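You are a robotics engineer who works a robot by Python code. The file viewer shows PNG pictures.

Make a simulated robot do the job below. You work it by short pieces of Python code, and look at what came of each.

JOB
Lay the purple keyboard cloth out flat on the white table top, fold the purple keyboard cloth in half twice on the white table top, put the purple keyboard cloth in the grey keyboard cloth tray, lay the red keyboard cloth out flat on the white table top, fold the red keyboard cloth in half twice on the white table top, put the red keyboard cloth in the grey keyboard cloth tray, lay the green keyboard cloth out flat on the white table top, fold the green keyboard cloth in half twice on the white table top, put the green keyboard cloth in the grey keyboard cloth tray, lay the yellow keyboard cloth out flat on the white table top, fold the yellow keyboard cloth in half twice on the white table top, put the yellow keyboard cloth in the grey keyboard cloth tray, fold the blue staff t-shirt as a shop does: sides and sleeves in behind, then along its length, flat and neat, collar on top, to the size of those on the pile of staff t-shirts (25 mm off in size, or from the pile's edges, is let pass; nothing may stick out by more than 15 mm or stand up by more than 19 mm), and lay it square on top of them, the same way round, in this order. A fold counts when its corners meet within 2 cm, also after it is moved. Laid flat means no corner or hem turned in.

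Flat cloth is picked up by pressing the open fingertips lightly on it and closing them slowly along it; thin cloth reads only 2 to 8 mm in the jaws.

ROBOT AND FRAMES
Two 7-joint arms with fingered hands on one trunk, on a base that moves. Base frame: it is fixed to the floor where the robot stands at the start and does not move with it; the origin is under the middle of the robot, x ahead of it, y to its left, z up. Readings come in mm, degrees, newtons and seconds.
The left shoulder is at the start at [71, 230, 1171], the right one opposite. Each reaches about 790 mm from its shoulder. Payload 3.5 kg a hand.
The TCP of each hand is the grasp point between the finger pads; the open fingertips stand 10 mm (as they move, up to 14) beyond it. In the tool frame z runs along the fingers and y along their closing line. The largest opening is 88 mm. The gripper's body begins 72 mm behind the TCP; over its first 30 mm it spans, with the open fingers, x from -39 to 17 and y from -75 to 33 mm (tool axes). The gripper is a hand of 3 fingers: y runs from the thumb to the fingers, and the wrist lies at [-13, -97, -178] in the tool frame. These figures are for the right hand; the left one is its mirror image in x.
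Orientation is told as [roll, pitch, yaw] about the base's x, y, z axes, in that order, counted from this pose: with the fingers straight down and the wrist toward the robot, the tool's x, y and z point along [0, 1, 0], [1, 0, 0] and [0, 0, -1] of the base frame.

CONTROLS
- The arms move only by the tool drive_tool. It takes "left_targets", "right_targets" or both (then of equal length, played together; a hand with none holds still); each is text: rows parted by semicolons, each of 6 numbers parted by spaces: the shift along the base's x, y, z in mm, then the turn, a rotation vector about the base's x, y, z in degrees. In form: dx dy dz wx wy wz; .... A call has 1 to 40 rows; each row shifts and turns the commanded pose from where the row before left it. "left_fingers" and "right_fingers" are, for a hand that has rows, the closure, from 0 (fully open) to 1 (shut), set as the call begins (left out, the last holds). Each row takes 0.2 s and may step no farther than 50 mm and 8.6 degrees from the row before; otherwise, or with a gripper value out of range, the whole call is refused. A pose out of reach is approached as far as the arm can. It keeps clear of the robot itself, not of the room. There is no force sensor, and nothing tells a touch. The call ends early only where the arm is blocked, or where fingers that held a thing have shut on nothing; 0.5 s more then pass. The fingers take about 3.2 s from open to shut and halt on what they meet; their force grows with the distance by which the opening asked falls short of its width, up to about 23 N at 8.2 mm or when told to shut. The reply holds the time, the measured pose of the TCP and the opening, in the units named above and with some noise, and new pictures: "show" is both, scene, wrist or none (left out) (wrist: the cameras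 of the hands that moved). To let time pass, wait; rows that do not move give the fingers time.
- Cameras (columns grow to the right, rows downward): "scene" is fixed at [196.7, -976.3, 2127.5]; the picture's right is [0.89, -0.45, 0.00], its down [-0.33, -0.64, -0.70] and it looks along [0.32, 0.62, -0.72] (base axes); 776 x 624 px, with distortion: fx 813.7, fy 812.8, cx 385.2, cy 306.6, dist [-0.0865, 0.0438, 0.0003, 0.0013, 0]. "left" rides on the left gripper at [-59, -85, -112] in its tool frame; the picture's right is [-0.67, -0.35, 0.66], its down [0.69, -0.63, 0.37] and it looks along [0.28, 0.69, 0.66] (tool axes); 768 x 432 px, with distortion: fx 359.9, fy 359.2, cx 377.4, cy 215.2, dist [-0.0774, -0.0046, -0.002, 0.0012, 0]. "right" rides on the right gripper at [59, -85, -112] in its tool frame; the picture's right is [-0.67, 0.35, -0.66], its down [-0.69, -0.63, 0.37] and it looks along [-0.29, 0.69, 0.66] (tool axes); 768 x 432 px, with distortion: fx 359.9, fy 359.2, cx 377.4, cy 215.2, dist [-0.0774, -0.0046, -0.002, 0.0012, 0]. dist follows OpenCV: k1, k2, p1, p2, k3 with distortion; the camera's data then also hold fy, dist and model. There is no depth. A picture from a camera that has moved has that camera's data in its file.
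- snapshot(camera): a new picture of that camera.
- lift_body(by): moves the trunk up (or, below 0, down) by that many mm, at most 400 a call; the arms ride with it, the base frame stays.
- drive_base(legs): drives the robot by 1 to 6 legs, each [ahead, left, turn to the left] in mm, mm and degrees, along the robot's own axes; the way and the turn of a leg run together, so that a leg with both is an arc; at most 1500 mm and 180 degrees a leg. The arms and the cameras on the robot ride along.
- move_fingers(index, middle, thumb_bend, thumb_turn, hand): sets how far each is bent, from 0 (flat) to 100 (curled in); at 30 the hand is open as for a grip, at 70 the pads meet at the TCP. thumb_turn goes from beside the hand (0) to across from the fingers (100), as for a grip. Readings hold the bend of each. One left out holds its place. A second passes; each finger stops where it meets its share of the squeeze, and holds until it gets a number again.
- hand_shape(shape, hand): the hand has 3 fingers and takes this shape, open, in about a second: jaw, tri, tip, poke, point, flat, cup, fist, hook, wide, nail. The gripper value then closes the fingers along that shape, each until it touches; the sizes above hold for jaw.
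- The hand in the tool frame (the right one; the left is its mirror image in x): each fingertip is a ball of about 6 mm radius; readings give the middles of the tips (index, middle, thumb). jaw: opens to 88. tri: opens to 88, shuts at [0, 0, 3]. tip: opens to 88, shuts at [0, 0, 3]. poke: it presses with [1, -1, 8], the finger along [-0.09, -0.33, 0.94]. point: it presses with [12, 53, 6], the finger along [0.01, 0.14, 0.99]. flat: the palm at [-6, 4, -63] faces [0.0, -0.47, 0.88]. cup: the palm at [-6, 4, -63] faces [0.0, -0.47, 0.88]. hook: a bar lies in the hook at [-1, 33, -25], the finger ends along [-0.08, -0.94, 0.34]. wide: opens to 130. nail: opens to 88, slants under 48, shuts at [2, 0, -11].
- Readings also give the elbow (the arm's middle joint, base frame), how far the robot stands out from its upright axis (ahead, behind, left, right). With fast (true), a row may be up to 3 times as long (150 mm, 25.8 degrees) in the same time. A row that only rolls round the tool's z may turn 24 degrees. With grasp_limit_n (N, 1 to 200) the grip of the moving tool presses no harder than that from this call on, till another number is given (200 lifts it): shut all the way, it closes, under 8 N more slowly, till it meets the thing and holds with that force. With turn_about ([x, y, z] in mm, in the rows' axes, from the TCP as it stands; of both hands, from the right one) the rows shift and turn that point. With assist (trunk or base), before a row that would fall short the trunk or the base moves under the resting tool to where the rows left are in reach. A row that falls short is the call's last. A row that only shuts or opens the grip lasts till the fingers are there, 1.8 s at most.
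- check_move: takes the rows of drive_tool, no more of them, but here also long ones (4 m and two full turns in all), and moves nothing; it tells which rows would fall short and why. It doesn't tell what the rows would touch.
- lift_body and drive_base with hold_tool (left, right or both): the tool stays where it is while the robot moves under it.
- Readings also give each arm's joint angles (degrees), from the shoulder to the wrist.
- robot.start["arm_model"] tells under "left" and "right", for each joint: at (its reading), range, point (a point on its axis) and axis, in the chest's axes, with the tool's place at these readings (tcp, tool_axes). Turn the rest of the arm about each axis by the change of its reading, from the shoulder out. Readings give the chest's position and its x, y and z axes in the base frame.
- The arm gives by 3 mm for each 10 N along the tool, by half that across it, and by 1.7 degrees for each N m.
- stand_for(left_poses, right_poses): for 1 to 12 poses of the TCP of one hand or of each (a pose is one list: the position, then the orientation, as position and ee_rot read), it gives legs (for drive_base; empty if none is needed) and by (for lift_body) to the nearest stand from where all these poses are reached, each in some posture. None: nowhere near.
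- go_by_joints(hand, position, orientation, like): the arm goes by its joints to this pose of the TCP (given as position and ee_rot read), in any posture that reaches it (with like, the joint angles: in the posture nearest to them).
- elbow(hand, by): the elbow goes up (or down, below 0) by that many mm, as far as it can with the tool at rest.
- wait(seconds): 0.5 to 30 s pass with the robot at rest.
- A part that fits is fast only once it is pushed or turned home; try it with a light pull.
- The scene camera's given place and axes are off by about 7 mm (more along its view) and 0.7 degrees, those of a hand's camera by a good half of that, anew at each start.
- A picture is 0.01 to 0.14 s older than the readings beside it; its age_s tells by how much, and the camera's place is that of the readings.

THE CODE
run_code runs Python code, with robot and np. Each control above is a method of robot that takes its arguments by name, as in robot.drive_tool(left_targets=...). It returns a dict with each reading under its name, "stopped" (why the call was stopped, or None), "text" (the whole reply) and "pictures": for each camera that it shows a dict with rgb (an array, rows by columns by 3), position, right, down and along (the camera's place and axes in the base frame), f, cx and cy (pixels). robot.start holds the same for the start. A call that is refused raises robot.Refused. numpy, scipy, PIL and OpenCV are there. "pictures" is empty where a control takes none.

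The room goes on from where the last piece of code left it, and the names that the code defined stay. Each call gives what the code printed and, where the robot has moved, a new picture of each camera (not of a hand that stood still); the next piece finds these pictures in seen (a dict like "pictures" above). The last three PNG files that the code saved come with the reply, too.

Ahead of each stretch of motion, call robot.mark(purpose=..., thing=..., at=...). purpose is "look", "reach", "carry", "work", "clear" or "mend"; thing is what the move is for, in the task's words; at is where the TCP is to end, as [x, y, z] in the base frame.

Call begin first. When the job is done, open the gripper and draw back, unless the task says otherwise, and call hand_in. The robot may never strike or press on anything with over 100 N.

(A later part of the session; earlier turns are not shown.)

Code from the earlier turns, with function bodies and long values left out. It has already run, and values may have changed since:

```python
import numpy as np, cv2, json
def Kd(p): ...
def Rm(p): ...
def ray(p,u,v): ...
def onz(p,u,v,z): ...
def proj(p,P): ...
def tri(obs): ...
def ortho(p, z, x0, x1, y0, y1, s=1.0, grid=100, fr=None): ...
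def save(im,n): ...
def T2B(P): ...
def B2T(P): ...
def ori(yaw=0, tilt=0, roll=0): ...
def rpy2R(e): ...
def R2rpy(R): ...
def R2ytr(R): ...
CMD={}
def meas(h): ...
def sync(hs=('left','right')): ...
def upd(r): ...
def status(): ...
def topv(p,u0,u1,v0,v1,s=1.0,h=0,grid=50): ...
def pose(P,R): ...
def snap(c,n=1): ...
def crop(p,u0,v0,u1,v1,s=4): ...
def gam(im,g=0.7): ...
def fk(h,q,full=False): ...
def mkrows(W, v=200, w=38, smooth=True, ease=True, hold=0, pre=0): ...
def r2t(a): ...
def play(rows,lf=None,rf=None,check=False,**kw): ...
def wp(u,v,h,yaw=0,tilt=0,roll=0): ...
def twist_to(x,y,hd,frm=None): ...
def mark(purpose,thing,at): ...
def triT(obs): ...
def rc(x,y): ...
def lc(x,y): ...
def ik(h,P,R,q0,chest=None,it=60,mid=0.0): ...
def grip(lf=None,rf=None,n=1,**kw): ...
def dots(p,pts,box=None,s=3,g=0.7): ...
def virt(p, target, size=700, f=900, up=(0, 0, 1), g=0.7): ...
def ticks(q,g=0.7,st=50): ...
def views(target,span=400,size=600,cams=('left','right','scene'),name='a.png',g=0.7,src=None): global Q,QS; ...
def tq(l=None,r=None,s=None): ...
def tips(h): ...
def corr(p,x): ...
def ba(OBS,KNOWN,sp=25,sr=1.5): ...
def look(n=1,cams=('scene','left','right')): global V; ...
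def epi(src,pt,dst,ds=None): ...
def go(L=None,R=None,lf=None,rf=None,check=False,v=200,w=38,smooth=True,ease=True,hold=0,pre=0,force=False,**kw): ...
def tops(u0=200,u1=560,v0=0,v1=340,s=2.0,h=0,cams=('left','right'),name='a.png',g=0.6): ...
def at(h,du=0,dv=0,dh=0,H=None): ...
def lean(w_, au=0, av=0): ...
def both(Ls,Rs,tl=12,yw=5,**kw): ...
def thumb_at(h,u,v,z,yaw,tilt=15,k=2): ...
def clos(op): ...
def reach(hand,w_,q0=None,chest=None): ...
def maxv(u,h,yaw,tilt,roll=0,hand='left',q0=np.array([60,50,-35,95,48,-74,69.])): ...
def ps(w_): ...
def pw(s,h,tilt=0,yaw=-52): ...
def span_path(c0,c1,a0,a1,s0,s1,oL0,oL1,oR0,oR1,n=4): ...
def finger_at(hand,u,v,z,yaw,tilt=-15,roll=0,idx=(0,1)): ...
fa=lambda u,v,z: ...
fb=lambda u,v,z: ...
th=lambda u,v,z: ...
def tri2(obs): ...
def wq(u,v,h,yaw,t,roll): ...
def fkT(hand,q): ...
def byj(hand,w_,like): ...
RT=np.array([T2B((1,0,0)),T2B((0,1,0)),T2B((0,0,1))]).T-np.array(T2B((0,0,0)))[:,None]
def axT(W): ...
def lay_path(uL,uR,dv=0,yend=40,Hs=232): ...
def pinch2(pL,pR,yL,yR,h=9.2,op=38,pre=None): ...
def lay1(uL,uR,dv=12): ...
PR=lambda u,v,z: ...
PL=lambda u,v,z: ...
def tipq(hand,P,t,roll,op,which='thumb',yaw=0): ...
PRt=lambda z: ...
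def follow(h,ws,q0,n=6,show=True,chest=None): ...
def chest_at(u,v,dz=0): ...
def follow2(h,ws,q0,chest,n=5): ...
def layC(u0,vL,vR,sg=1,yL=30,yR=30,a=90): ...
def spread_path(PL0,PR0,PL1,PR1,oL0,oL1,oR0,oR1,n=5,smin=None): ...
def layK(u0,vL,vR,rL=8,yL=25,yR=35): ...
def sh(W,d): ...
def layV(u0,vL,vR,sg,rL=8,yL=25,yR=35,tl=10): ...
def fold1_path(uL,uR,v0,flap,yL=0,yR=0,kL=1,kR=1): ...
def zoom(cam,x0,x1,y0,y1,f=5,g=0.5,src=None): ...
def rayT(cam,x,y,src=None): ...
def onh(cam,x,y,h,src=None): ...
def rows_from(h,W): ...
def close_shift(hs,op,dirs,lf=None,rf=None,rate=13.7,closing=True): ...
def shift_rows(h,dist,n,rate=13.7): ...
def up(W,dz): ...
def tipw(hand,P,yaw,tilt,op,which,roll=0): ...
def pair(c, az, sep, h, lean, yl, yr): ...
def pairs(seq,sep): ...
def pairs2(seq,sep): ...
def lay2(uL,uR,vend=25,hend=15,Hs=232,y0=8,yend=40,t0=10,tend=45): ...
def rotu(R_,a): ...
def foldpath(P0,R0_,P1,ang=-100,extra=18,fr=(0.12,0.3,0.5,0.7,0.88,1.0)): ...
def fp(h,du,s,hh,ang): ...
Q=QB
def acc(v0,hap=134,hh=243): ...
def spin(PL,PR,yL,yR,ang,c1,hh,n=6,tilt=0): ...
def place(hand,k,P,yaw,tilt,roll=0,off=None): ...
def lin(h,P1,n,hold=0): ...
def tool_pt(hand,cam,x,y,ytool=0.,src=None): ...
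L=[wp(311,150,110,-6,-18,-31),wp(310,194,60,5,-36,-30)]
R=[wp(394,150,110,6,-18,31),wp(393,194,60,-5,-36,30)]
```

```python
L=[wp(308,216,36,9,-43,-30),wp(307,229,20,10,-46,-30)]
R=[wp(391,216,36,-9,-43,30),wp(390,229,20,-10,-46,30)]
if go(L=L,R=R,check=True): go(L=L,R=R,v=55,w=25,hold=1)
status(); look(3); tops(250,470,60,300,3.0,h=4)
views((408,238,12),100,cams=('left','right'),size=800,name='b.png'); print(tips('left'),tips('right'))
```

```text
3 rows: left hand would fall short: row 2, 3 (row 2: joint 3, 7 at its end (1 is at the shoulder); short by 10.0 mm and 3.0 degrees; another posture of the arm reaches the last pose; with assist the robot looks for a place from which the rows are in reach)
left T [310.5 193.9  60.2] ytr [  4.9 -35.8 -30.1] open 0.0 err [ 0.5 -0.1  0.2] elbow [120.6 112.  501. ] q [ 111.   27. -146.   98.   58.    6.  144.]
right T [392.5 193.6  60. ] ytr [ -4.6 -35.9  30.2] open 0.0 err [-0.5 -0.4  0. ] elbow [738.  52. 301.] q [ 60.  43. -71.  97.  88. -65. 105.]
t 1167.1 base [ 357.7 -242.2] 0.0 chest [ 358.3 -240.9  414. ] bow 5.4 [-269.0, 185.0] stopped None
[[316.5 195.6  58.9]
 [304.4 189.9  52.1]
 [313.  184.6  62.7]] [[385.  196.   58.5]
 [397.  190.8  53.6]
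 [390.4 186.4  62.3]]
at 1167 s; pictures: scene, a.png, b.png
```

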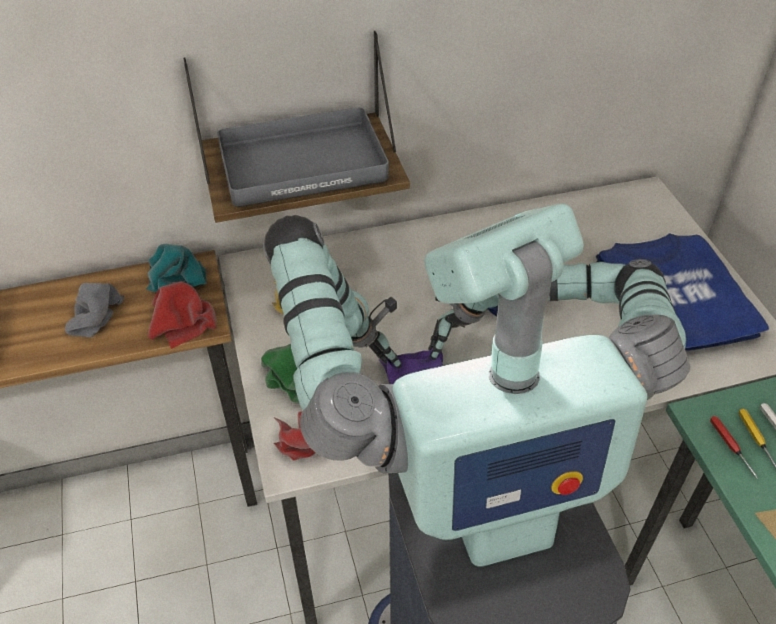

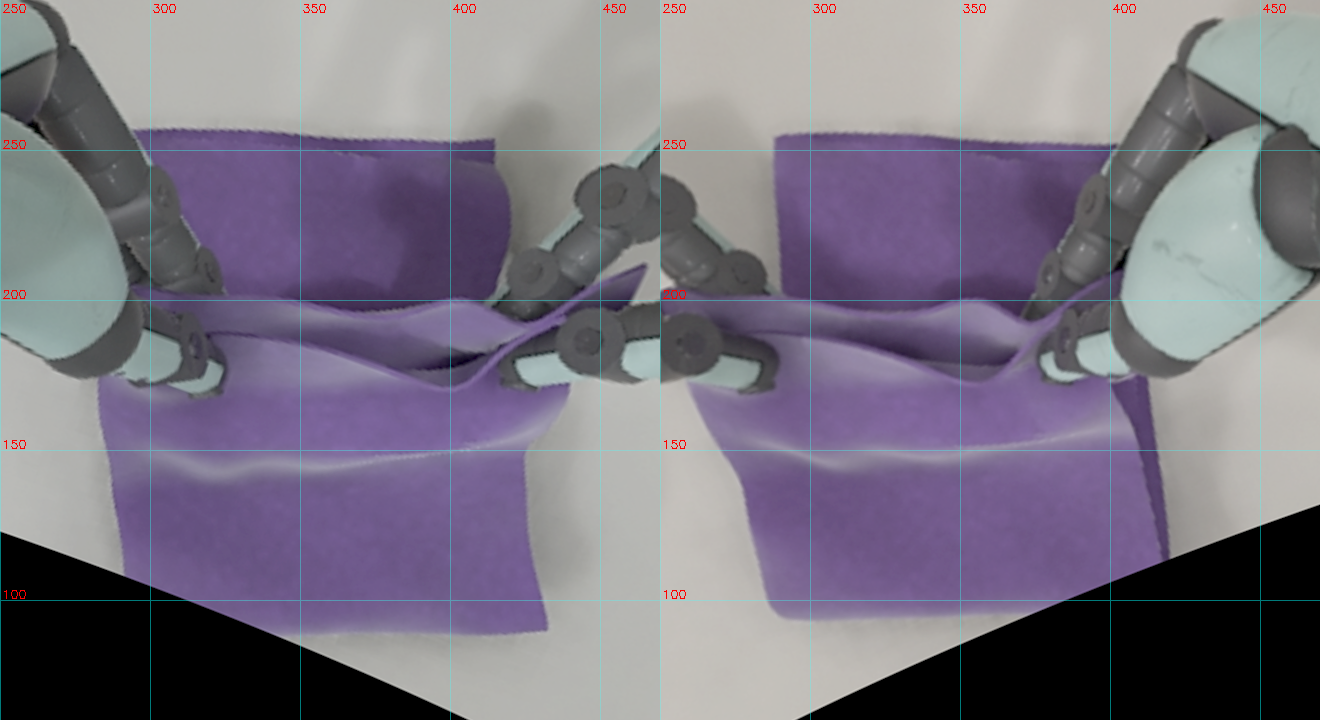

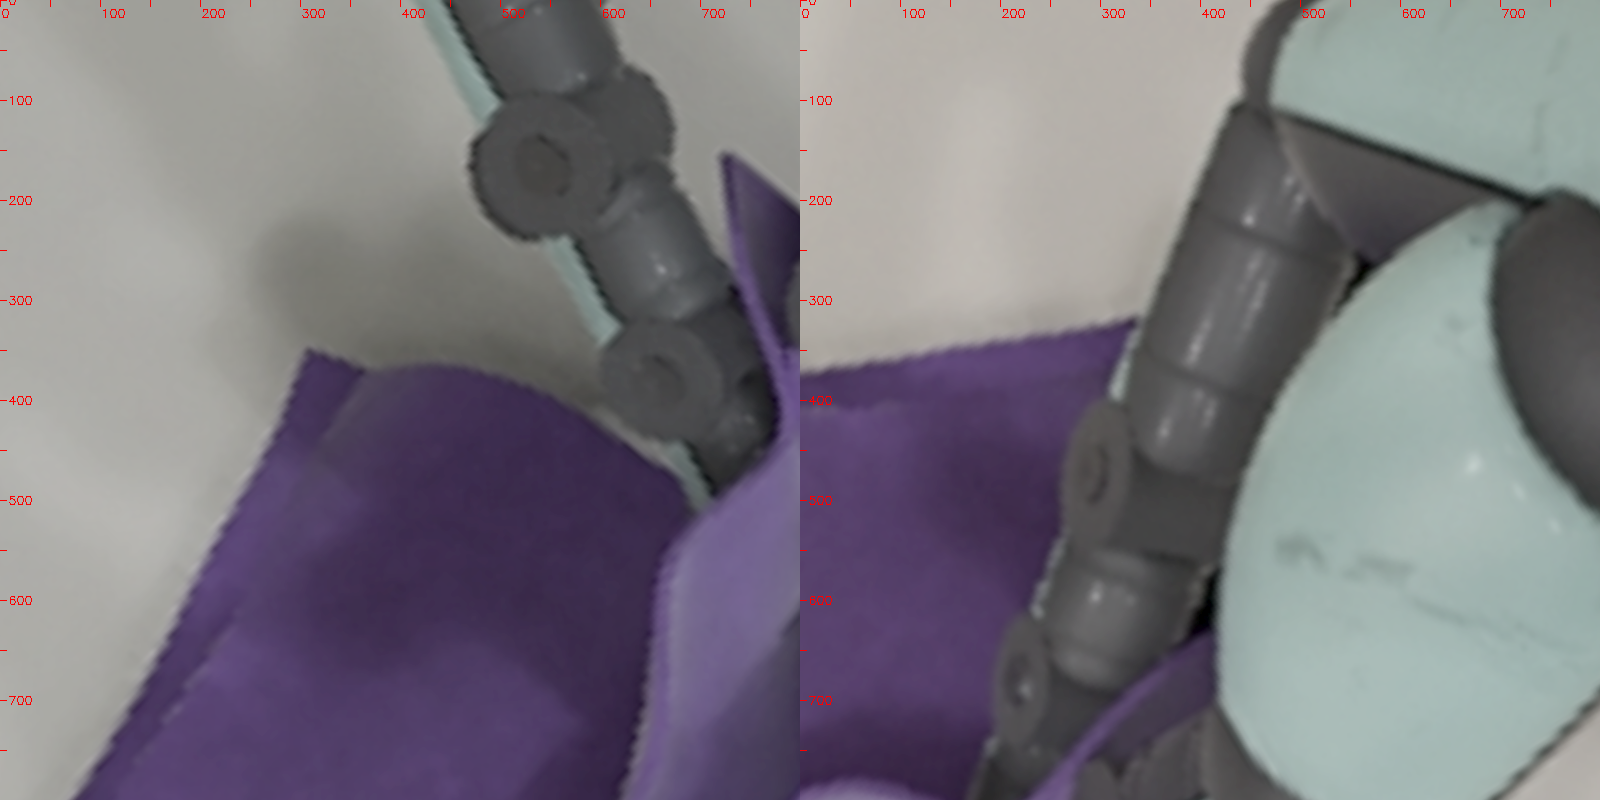

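```python
R=[wp(391,216,37,-9,-43,30),wp(390,229,21,-10,-46,30)]
for y,t,rl in((4,-44,-32),(0,-43,-32),(-5,-42,-30),(0,-38,-33)):
    L=[wp(308,216,37,(y+5)/2,(t-36)/2,rl),wp(307,229,21,y,t,rl)]
    print(y,t,rl,end=' ')
    if go(L=L,R=R,check=True): 
        go(L=L,R=R,v=55,w=25,hold=1); break
status(); look(3); tops(250,470,60,300,3.0,h=4)
views((408,238,12),100,cams=('left','right'),size=800,name='b.png'); print(tips('left'),tips('right'))
```

```text
4 -44 -32 3 rows: left hand would fall short: row 3 (row 3: joint 3, 7 at its end (1 is at the shoulder); short by 9.0 mm and 2.0 degrees; another posture of the arm reaches the last pose; with assist the robot looks for a place from which the rows are in reach)
0 -43 -32 3 rows: every row is in reach
left T [307.  228.1  20.1] ytr [ -0.7 -42.4 -32.9] open 0.0 err [ 0.  -0.9 -0.9] elbow [127.2 119.5 439. ] q [ 101.   22. -147.   75.   18.   27.  172.]
right T [389.9 228.5  20.9] ytr [ -9.8 -46.3  30.1] open 0.0 err [-0.1 -0.5 -0.1] elbow [698.1  62.1 280. ] q [ 60.  34. -70.  76. 102. -67.  94.]
t 1168.6 base [ 357.7 -242.2] 0.0 chest [ 358.4 -240.2  413.6] bow 5.5 [-269.0, 185.0] stopped None
[[313.2 229.2  18.9]
 [301.  223.7  12.2]
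 [309.8 220.2  22.8]] [[382.6 231.3  19.1]
 [394.  224.2  15.1]
 [387.2 222.   24.5]]
at 1169 s; pictures: scene, right, left, a.png, b.png
```

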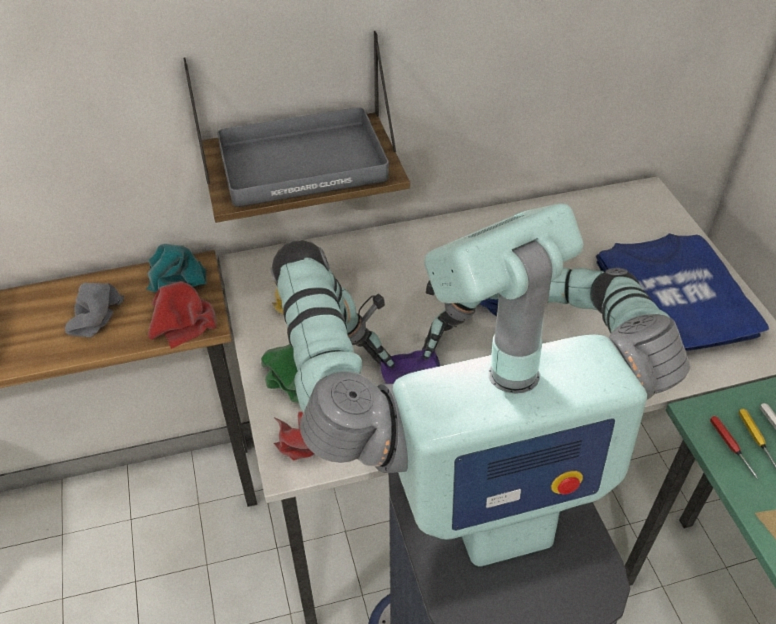

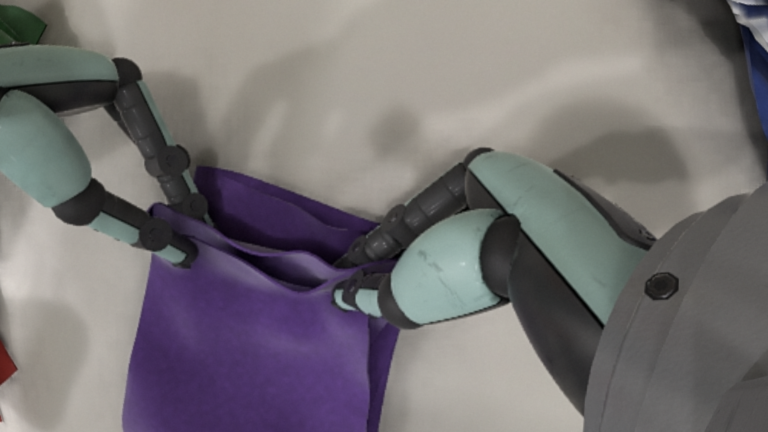

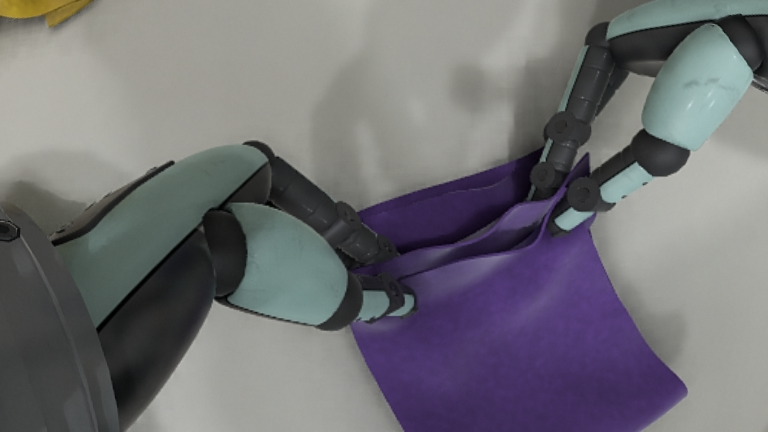

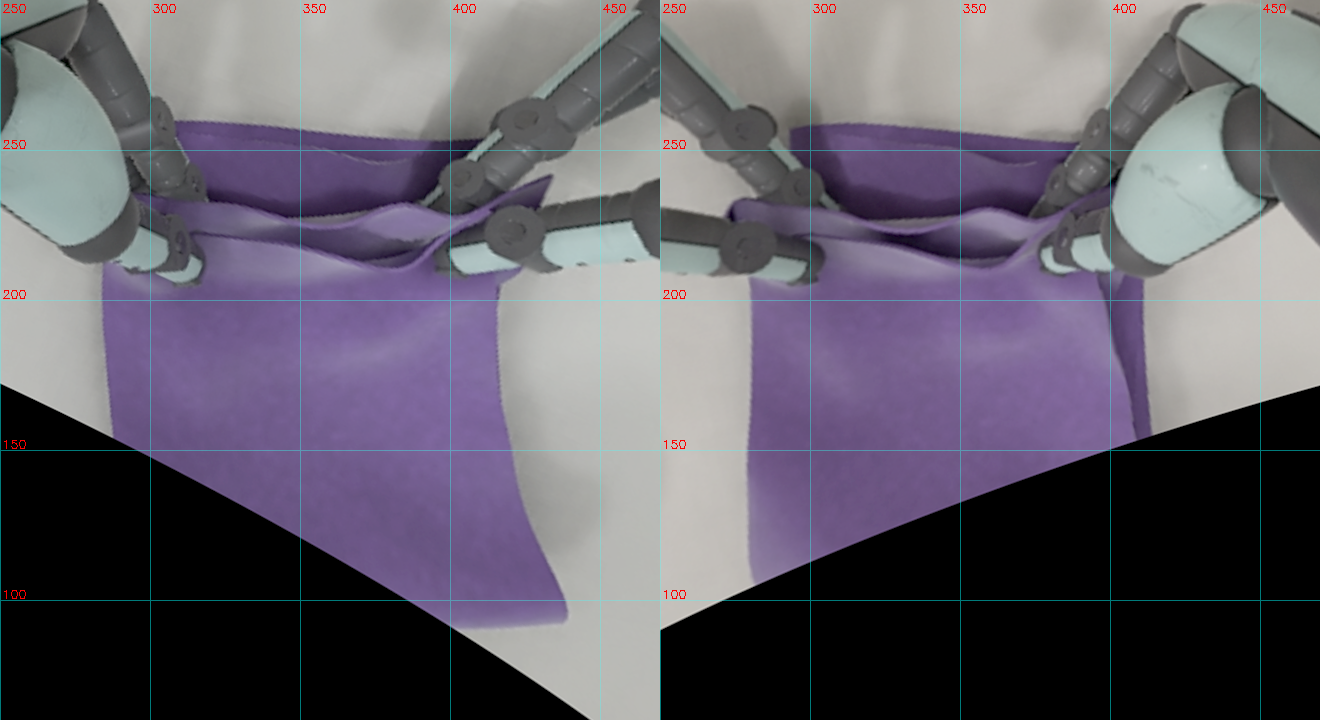

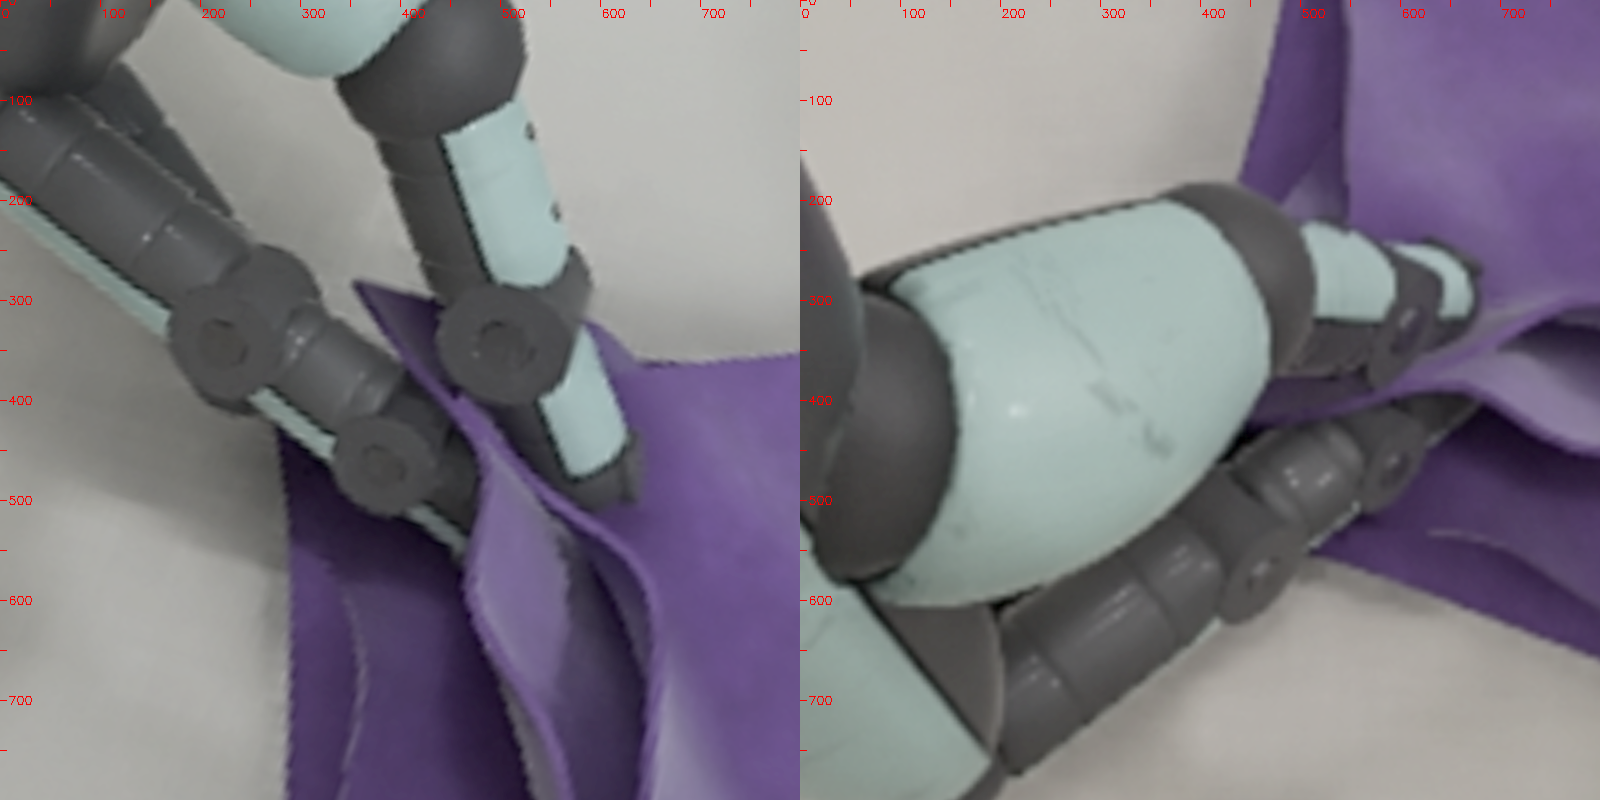

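```python
print(tool_pt('right','left',355,283,1.,src=Q))
mark('clear','purple keyboard cloth',(430,275,55))
r=upd(robot.move_fingers(hand='left',index=70,middle=70,thumb_bend=48)); r=upd(robot.move_fingers(hand='right',index=70,middle=70,thumb_bend=48))
L=[at('left',-8,14,4),at('left',-20,34,14),at('left',-28,42,36)]
R=[at('right',8,14,3),at('right',22,36,13),at('right',30,44,36)]
if go(L=L,R=R,check=True): go(L=L,R=R,v=[35,50,80],hold=1)
status(); look(3); tops(250,470,60,300,3.0,h=6)
views((410,243,10),100,cams=('left','right'),size=800,name='b.png')
```

```text
(array([407.7, 243.1,  36.2]), array([ -1.4,   1. , -27.6]))
3 rows: left hand would fall short: row 2 (row 2: joint 3, 7 at its end (1 is at the shoulder); short by 21.0 mm and 2.0 degrees; another posture of the arm reaches the last pose; with assist the robot looks for a place from which the rows are in reach)
left T [306.7 228.   20.5] ytr [ -0.6 -42.3 -32.8] open 22.2 err [-0.3 -1.  -0.5] elbow [127.2 119.5 439. ] q [ 101.   22. -147.   75.   18.   27.  172.]
right T [390.1 228.3  21.4] ytr [ -9.8 -46.2  30. ] open 26.0 err [ 0.1 -0.7  0.4] elbow [698.1  62.1 281. ] q [ 60.  34. -70.  76. 102. -67.  94.]
t 1171.0 base [ 357.7 -242.2] 0.0 chest [ 358.4 -240.7  413.6] bow 5.5 [-269.0, 185.0] stopped None
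at 1171 s; pictures: scene, right, left, a.png, b.png
```

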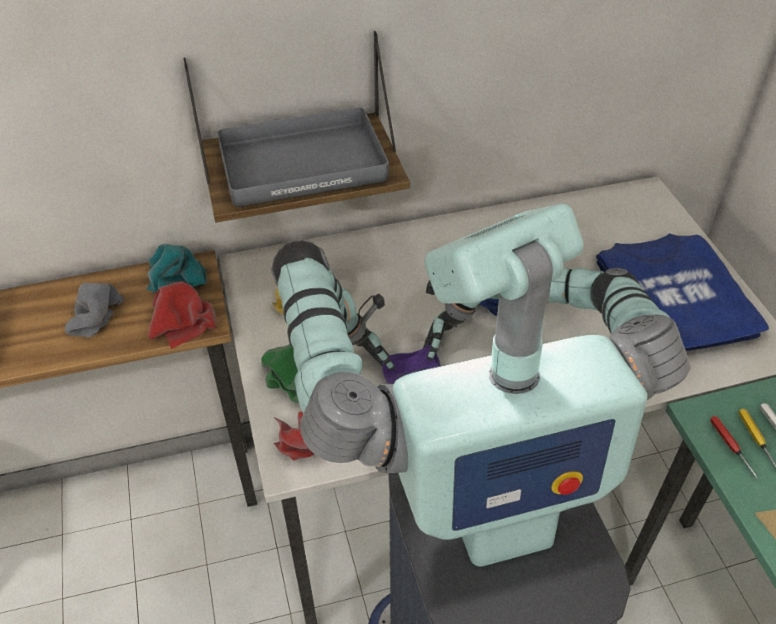

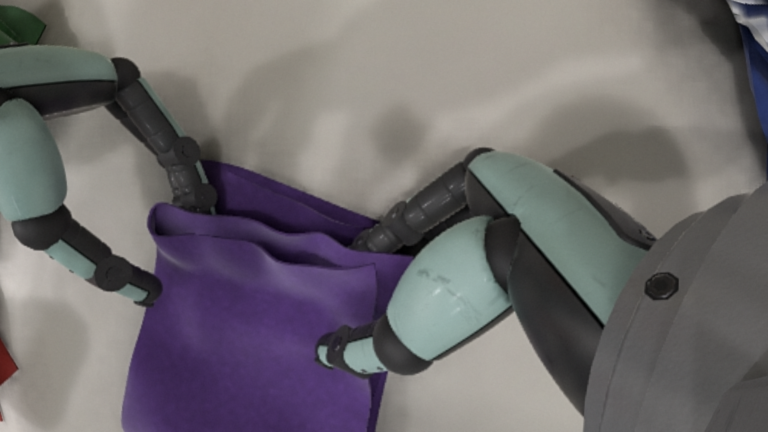

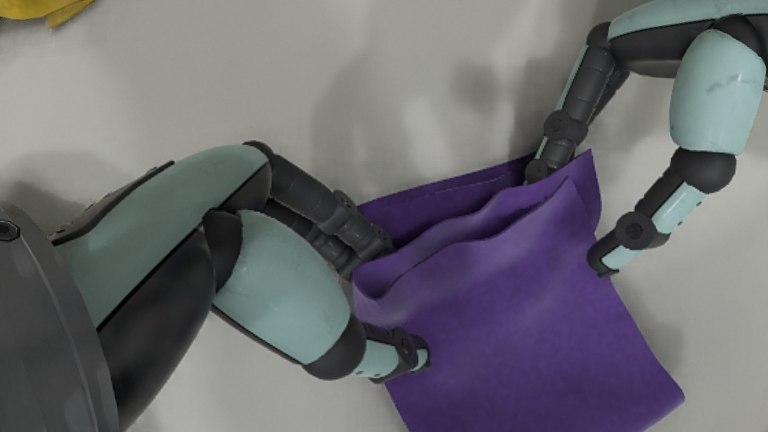

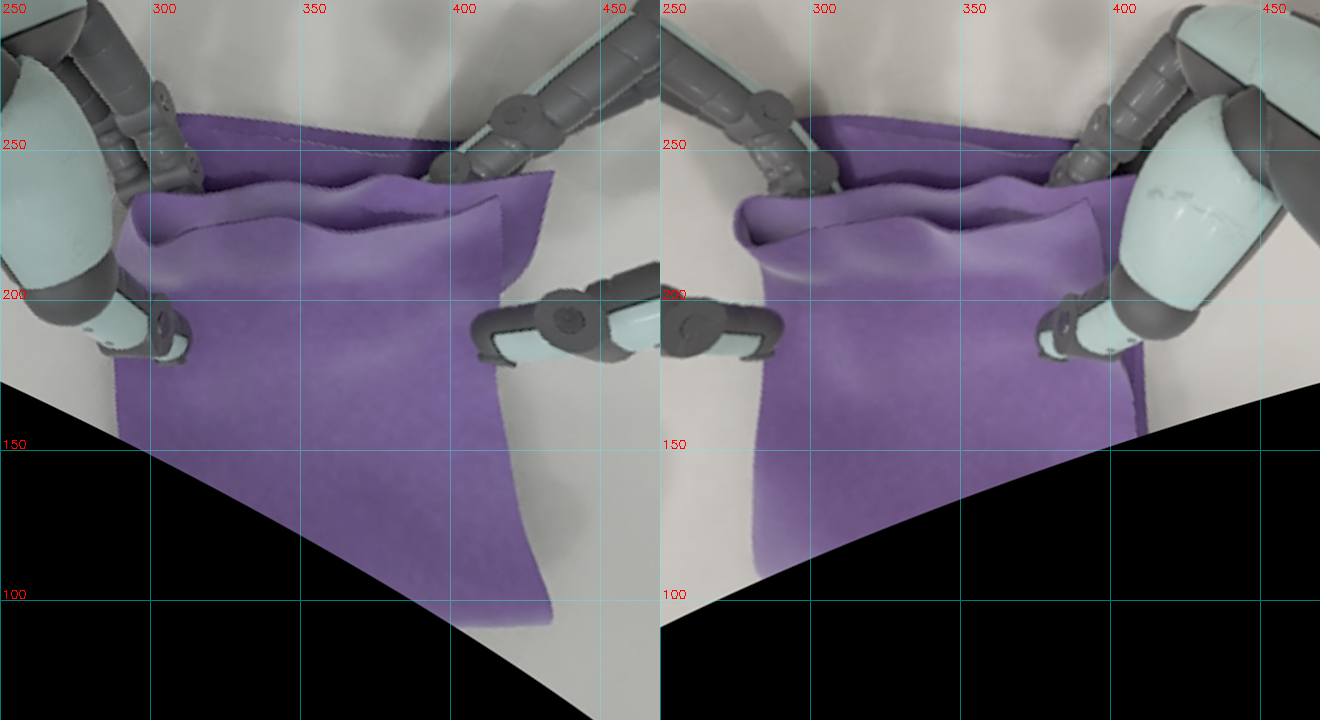

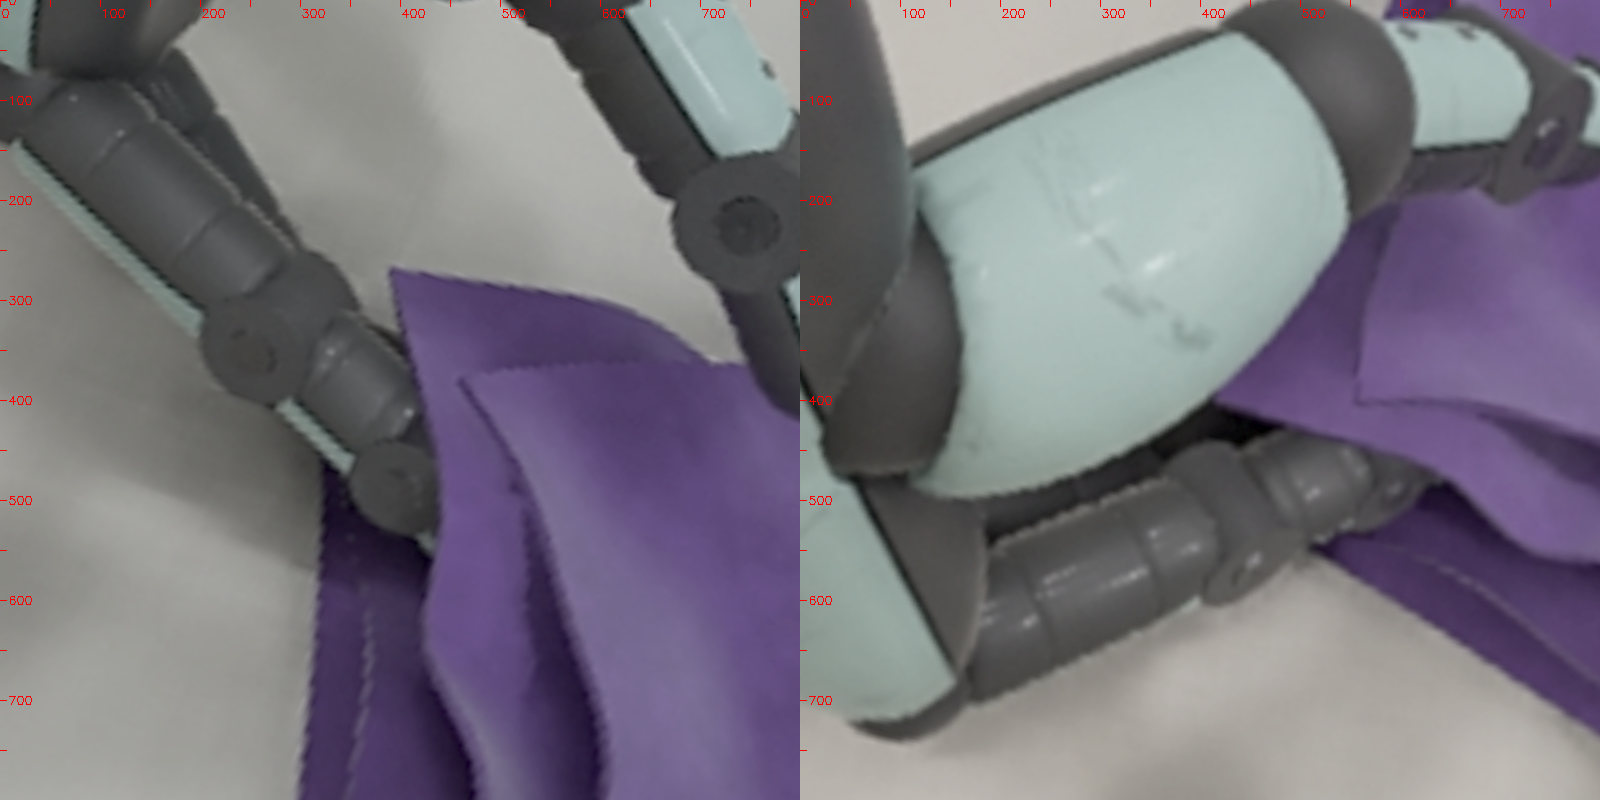

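```python
print('L4',tq(l=(462,381),r=(560,403)))
L=[wp(299,242,25,-3,-39,-33),wp(287,262,35,-7,-34,-33),wp(279,270,57,-10,-28,-30)]
R=[at('right',8,14,3),at('right',22,36,13),at('right',30,44,36)]
if go(L=L,R=R,check=True): go(L=L,R=R,v=[35,50,80],hold=1)
status(); look(3); tops(250,470,60,300,3.0,h=6)
views((410,243,10),100,cams=('left','right'),size=800,name='b.png')
```

```text
L4 (array([393.7, 237.9,  36.5]), [0.6, 0.6])
4 rows: every row is in reach
left T [279.1 270.2  56.7] ytr [-10.1 -28.2 -29.9] open 22.2 err [ 0.1  0.2 -0.3] elbow [101.2 117.2 467. ] q [ 104.   28. -144.   77.   13.   23.  160.]
right T [420.  272.8  57. ] ytr [ -9.8 -46.2  30. ] open 22.1 err [-0.  -0.2  0. ] elbow [698.   72.3 302.1] q [ 64.  36. -66.  68. 110. -74.  88.]
t 1173.3 base [ 357.7 -242.2] 0.0 chest [ 358.4 -240.   413.6] bow 5.5 [-269.0, 185.0] stopped None
at 1173 s; pictures: scene, right, left, a.png, b.png
```

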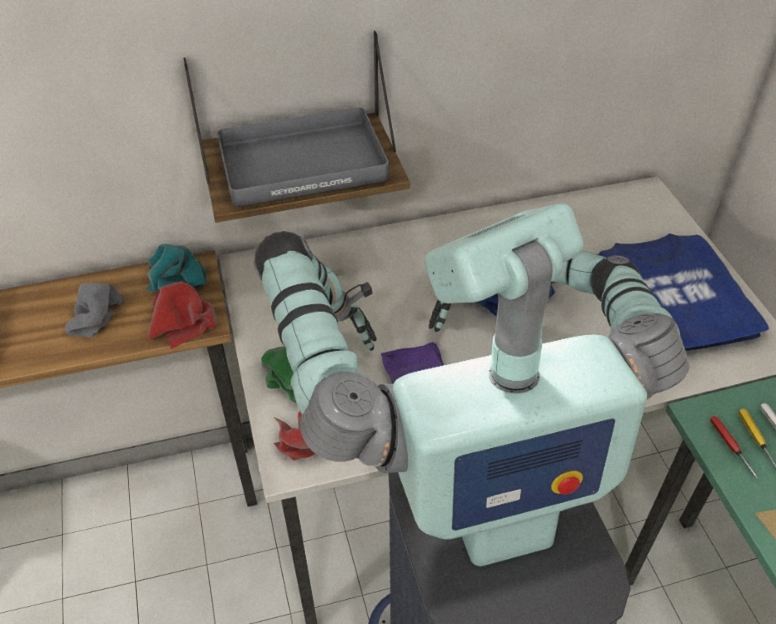

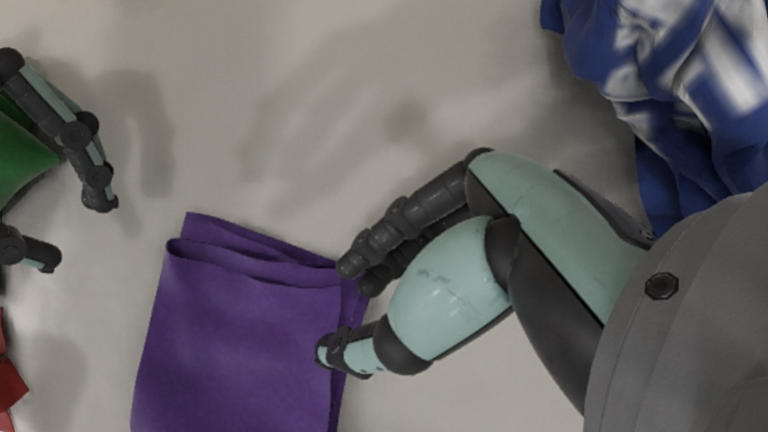

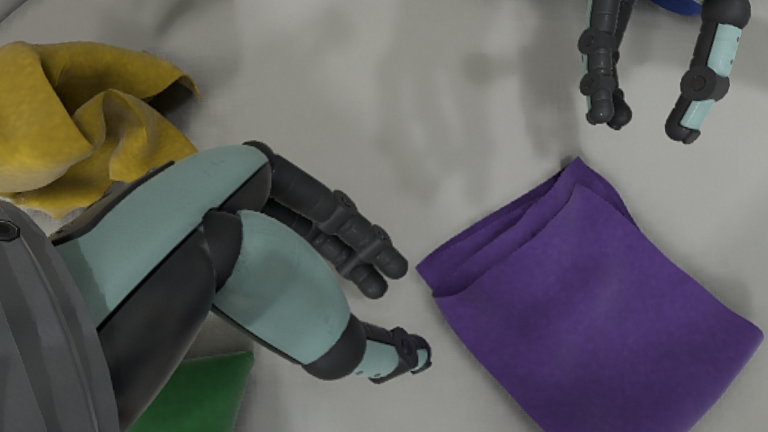

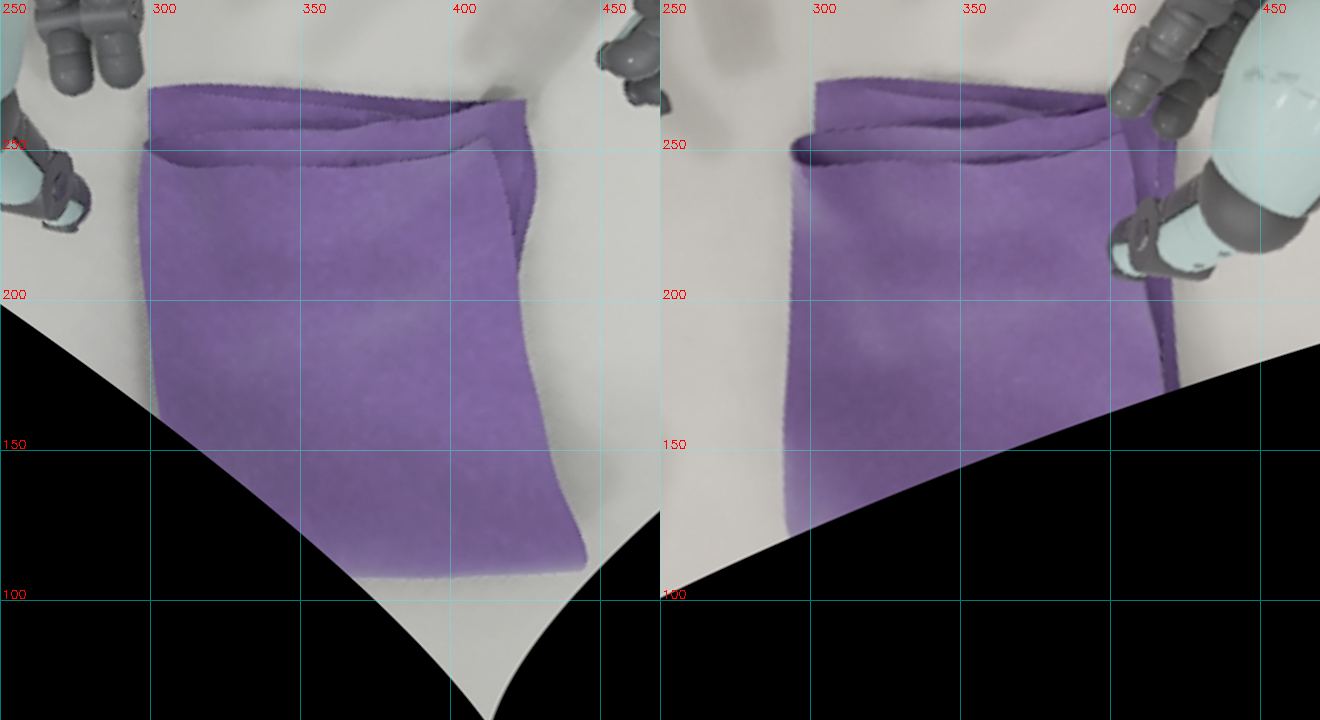

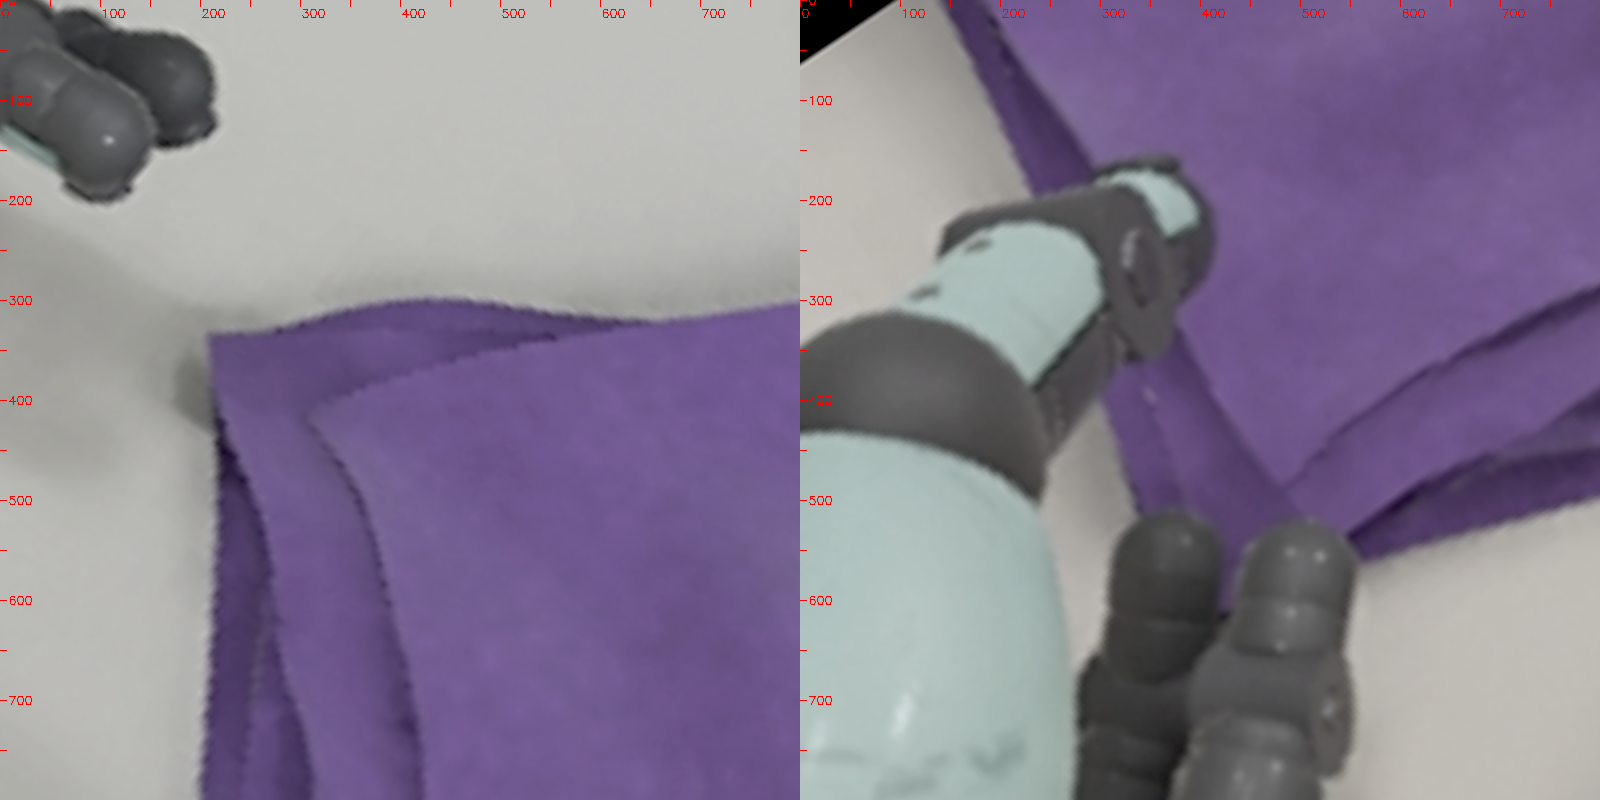

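```python
print('L4',tq(l=(308,418),r=(487,492)))
R=[wp(440,268,62,30,-10,15),wp(445,262,45,80,28,0)]
mark('look','purple keyboard cloth',R[-1])
if go(R=R,check=True): go(R=R,rf=clos(30),v=120,hold=1)
look(4); views((412,250,10),80,cams=('left','right'),size=850,name='a.png',g=0.55)
save(zoom('right',60,420,100,400,4,0.55),'b.png')
```

```text
L4 (array([405.1, 256.6,  13.4]), [2.1, 2.1])
18 rows: every row is in reach
at 1177 s; pictures: scene, right, a.png, b.png
```

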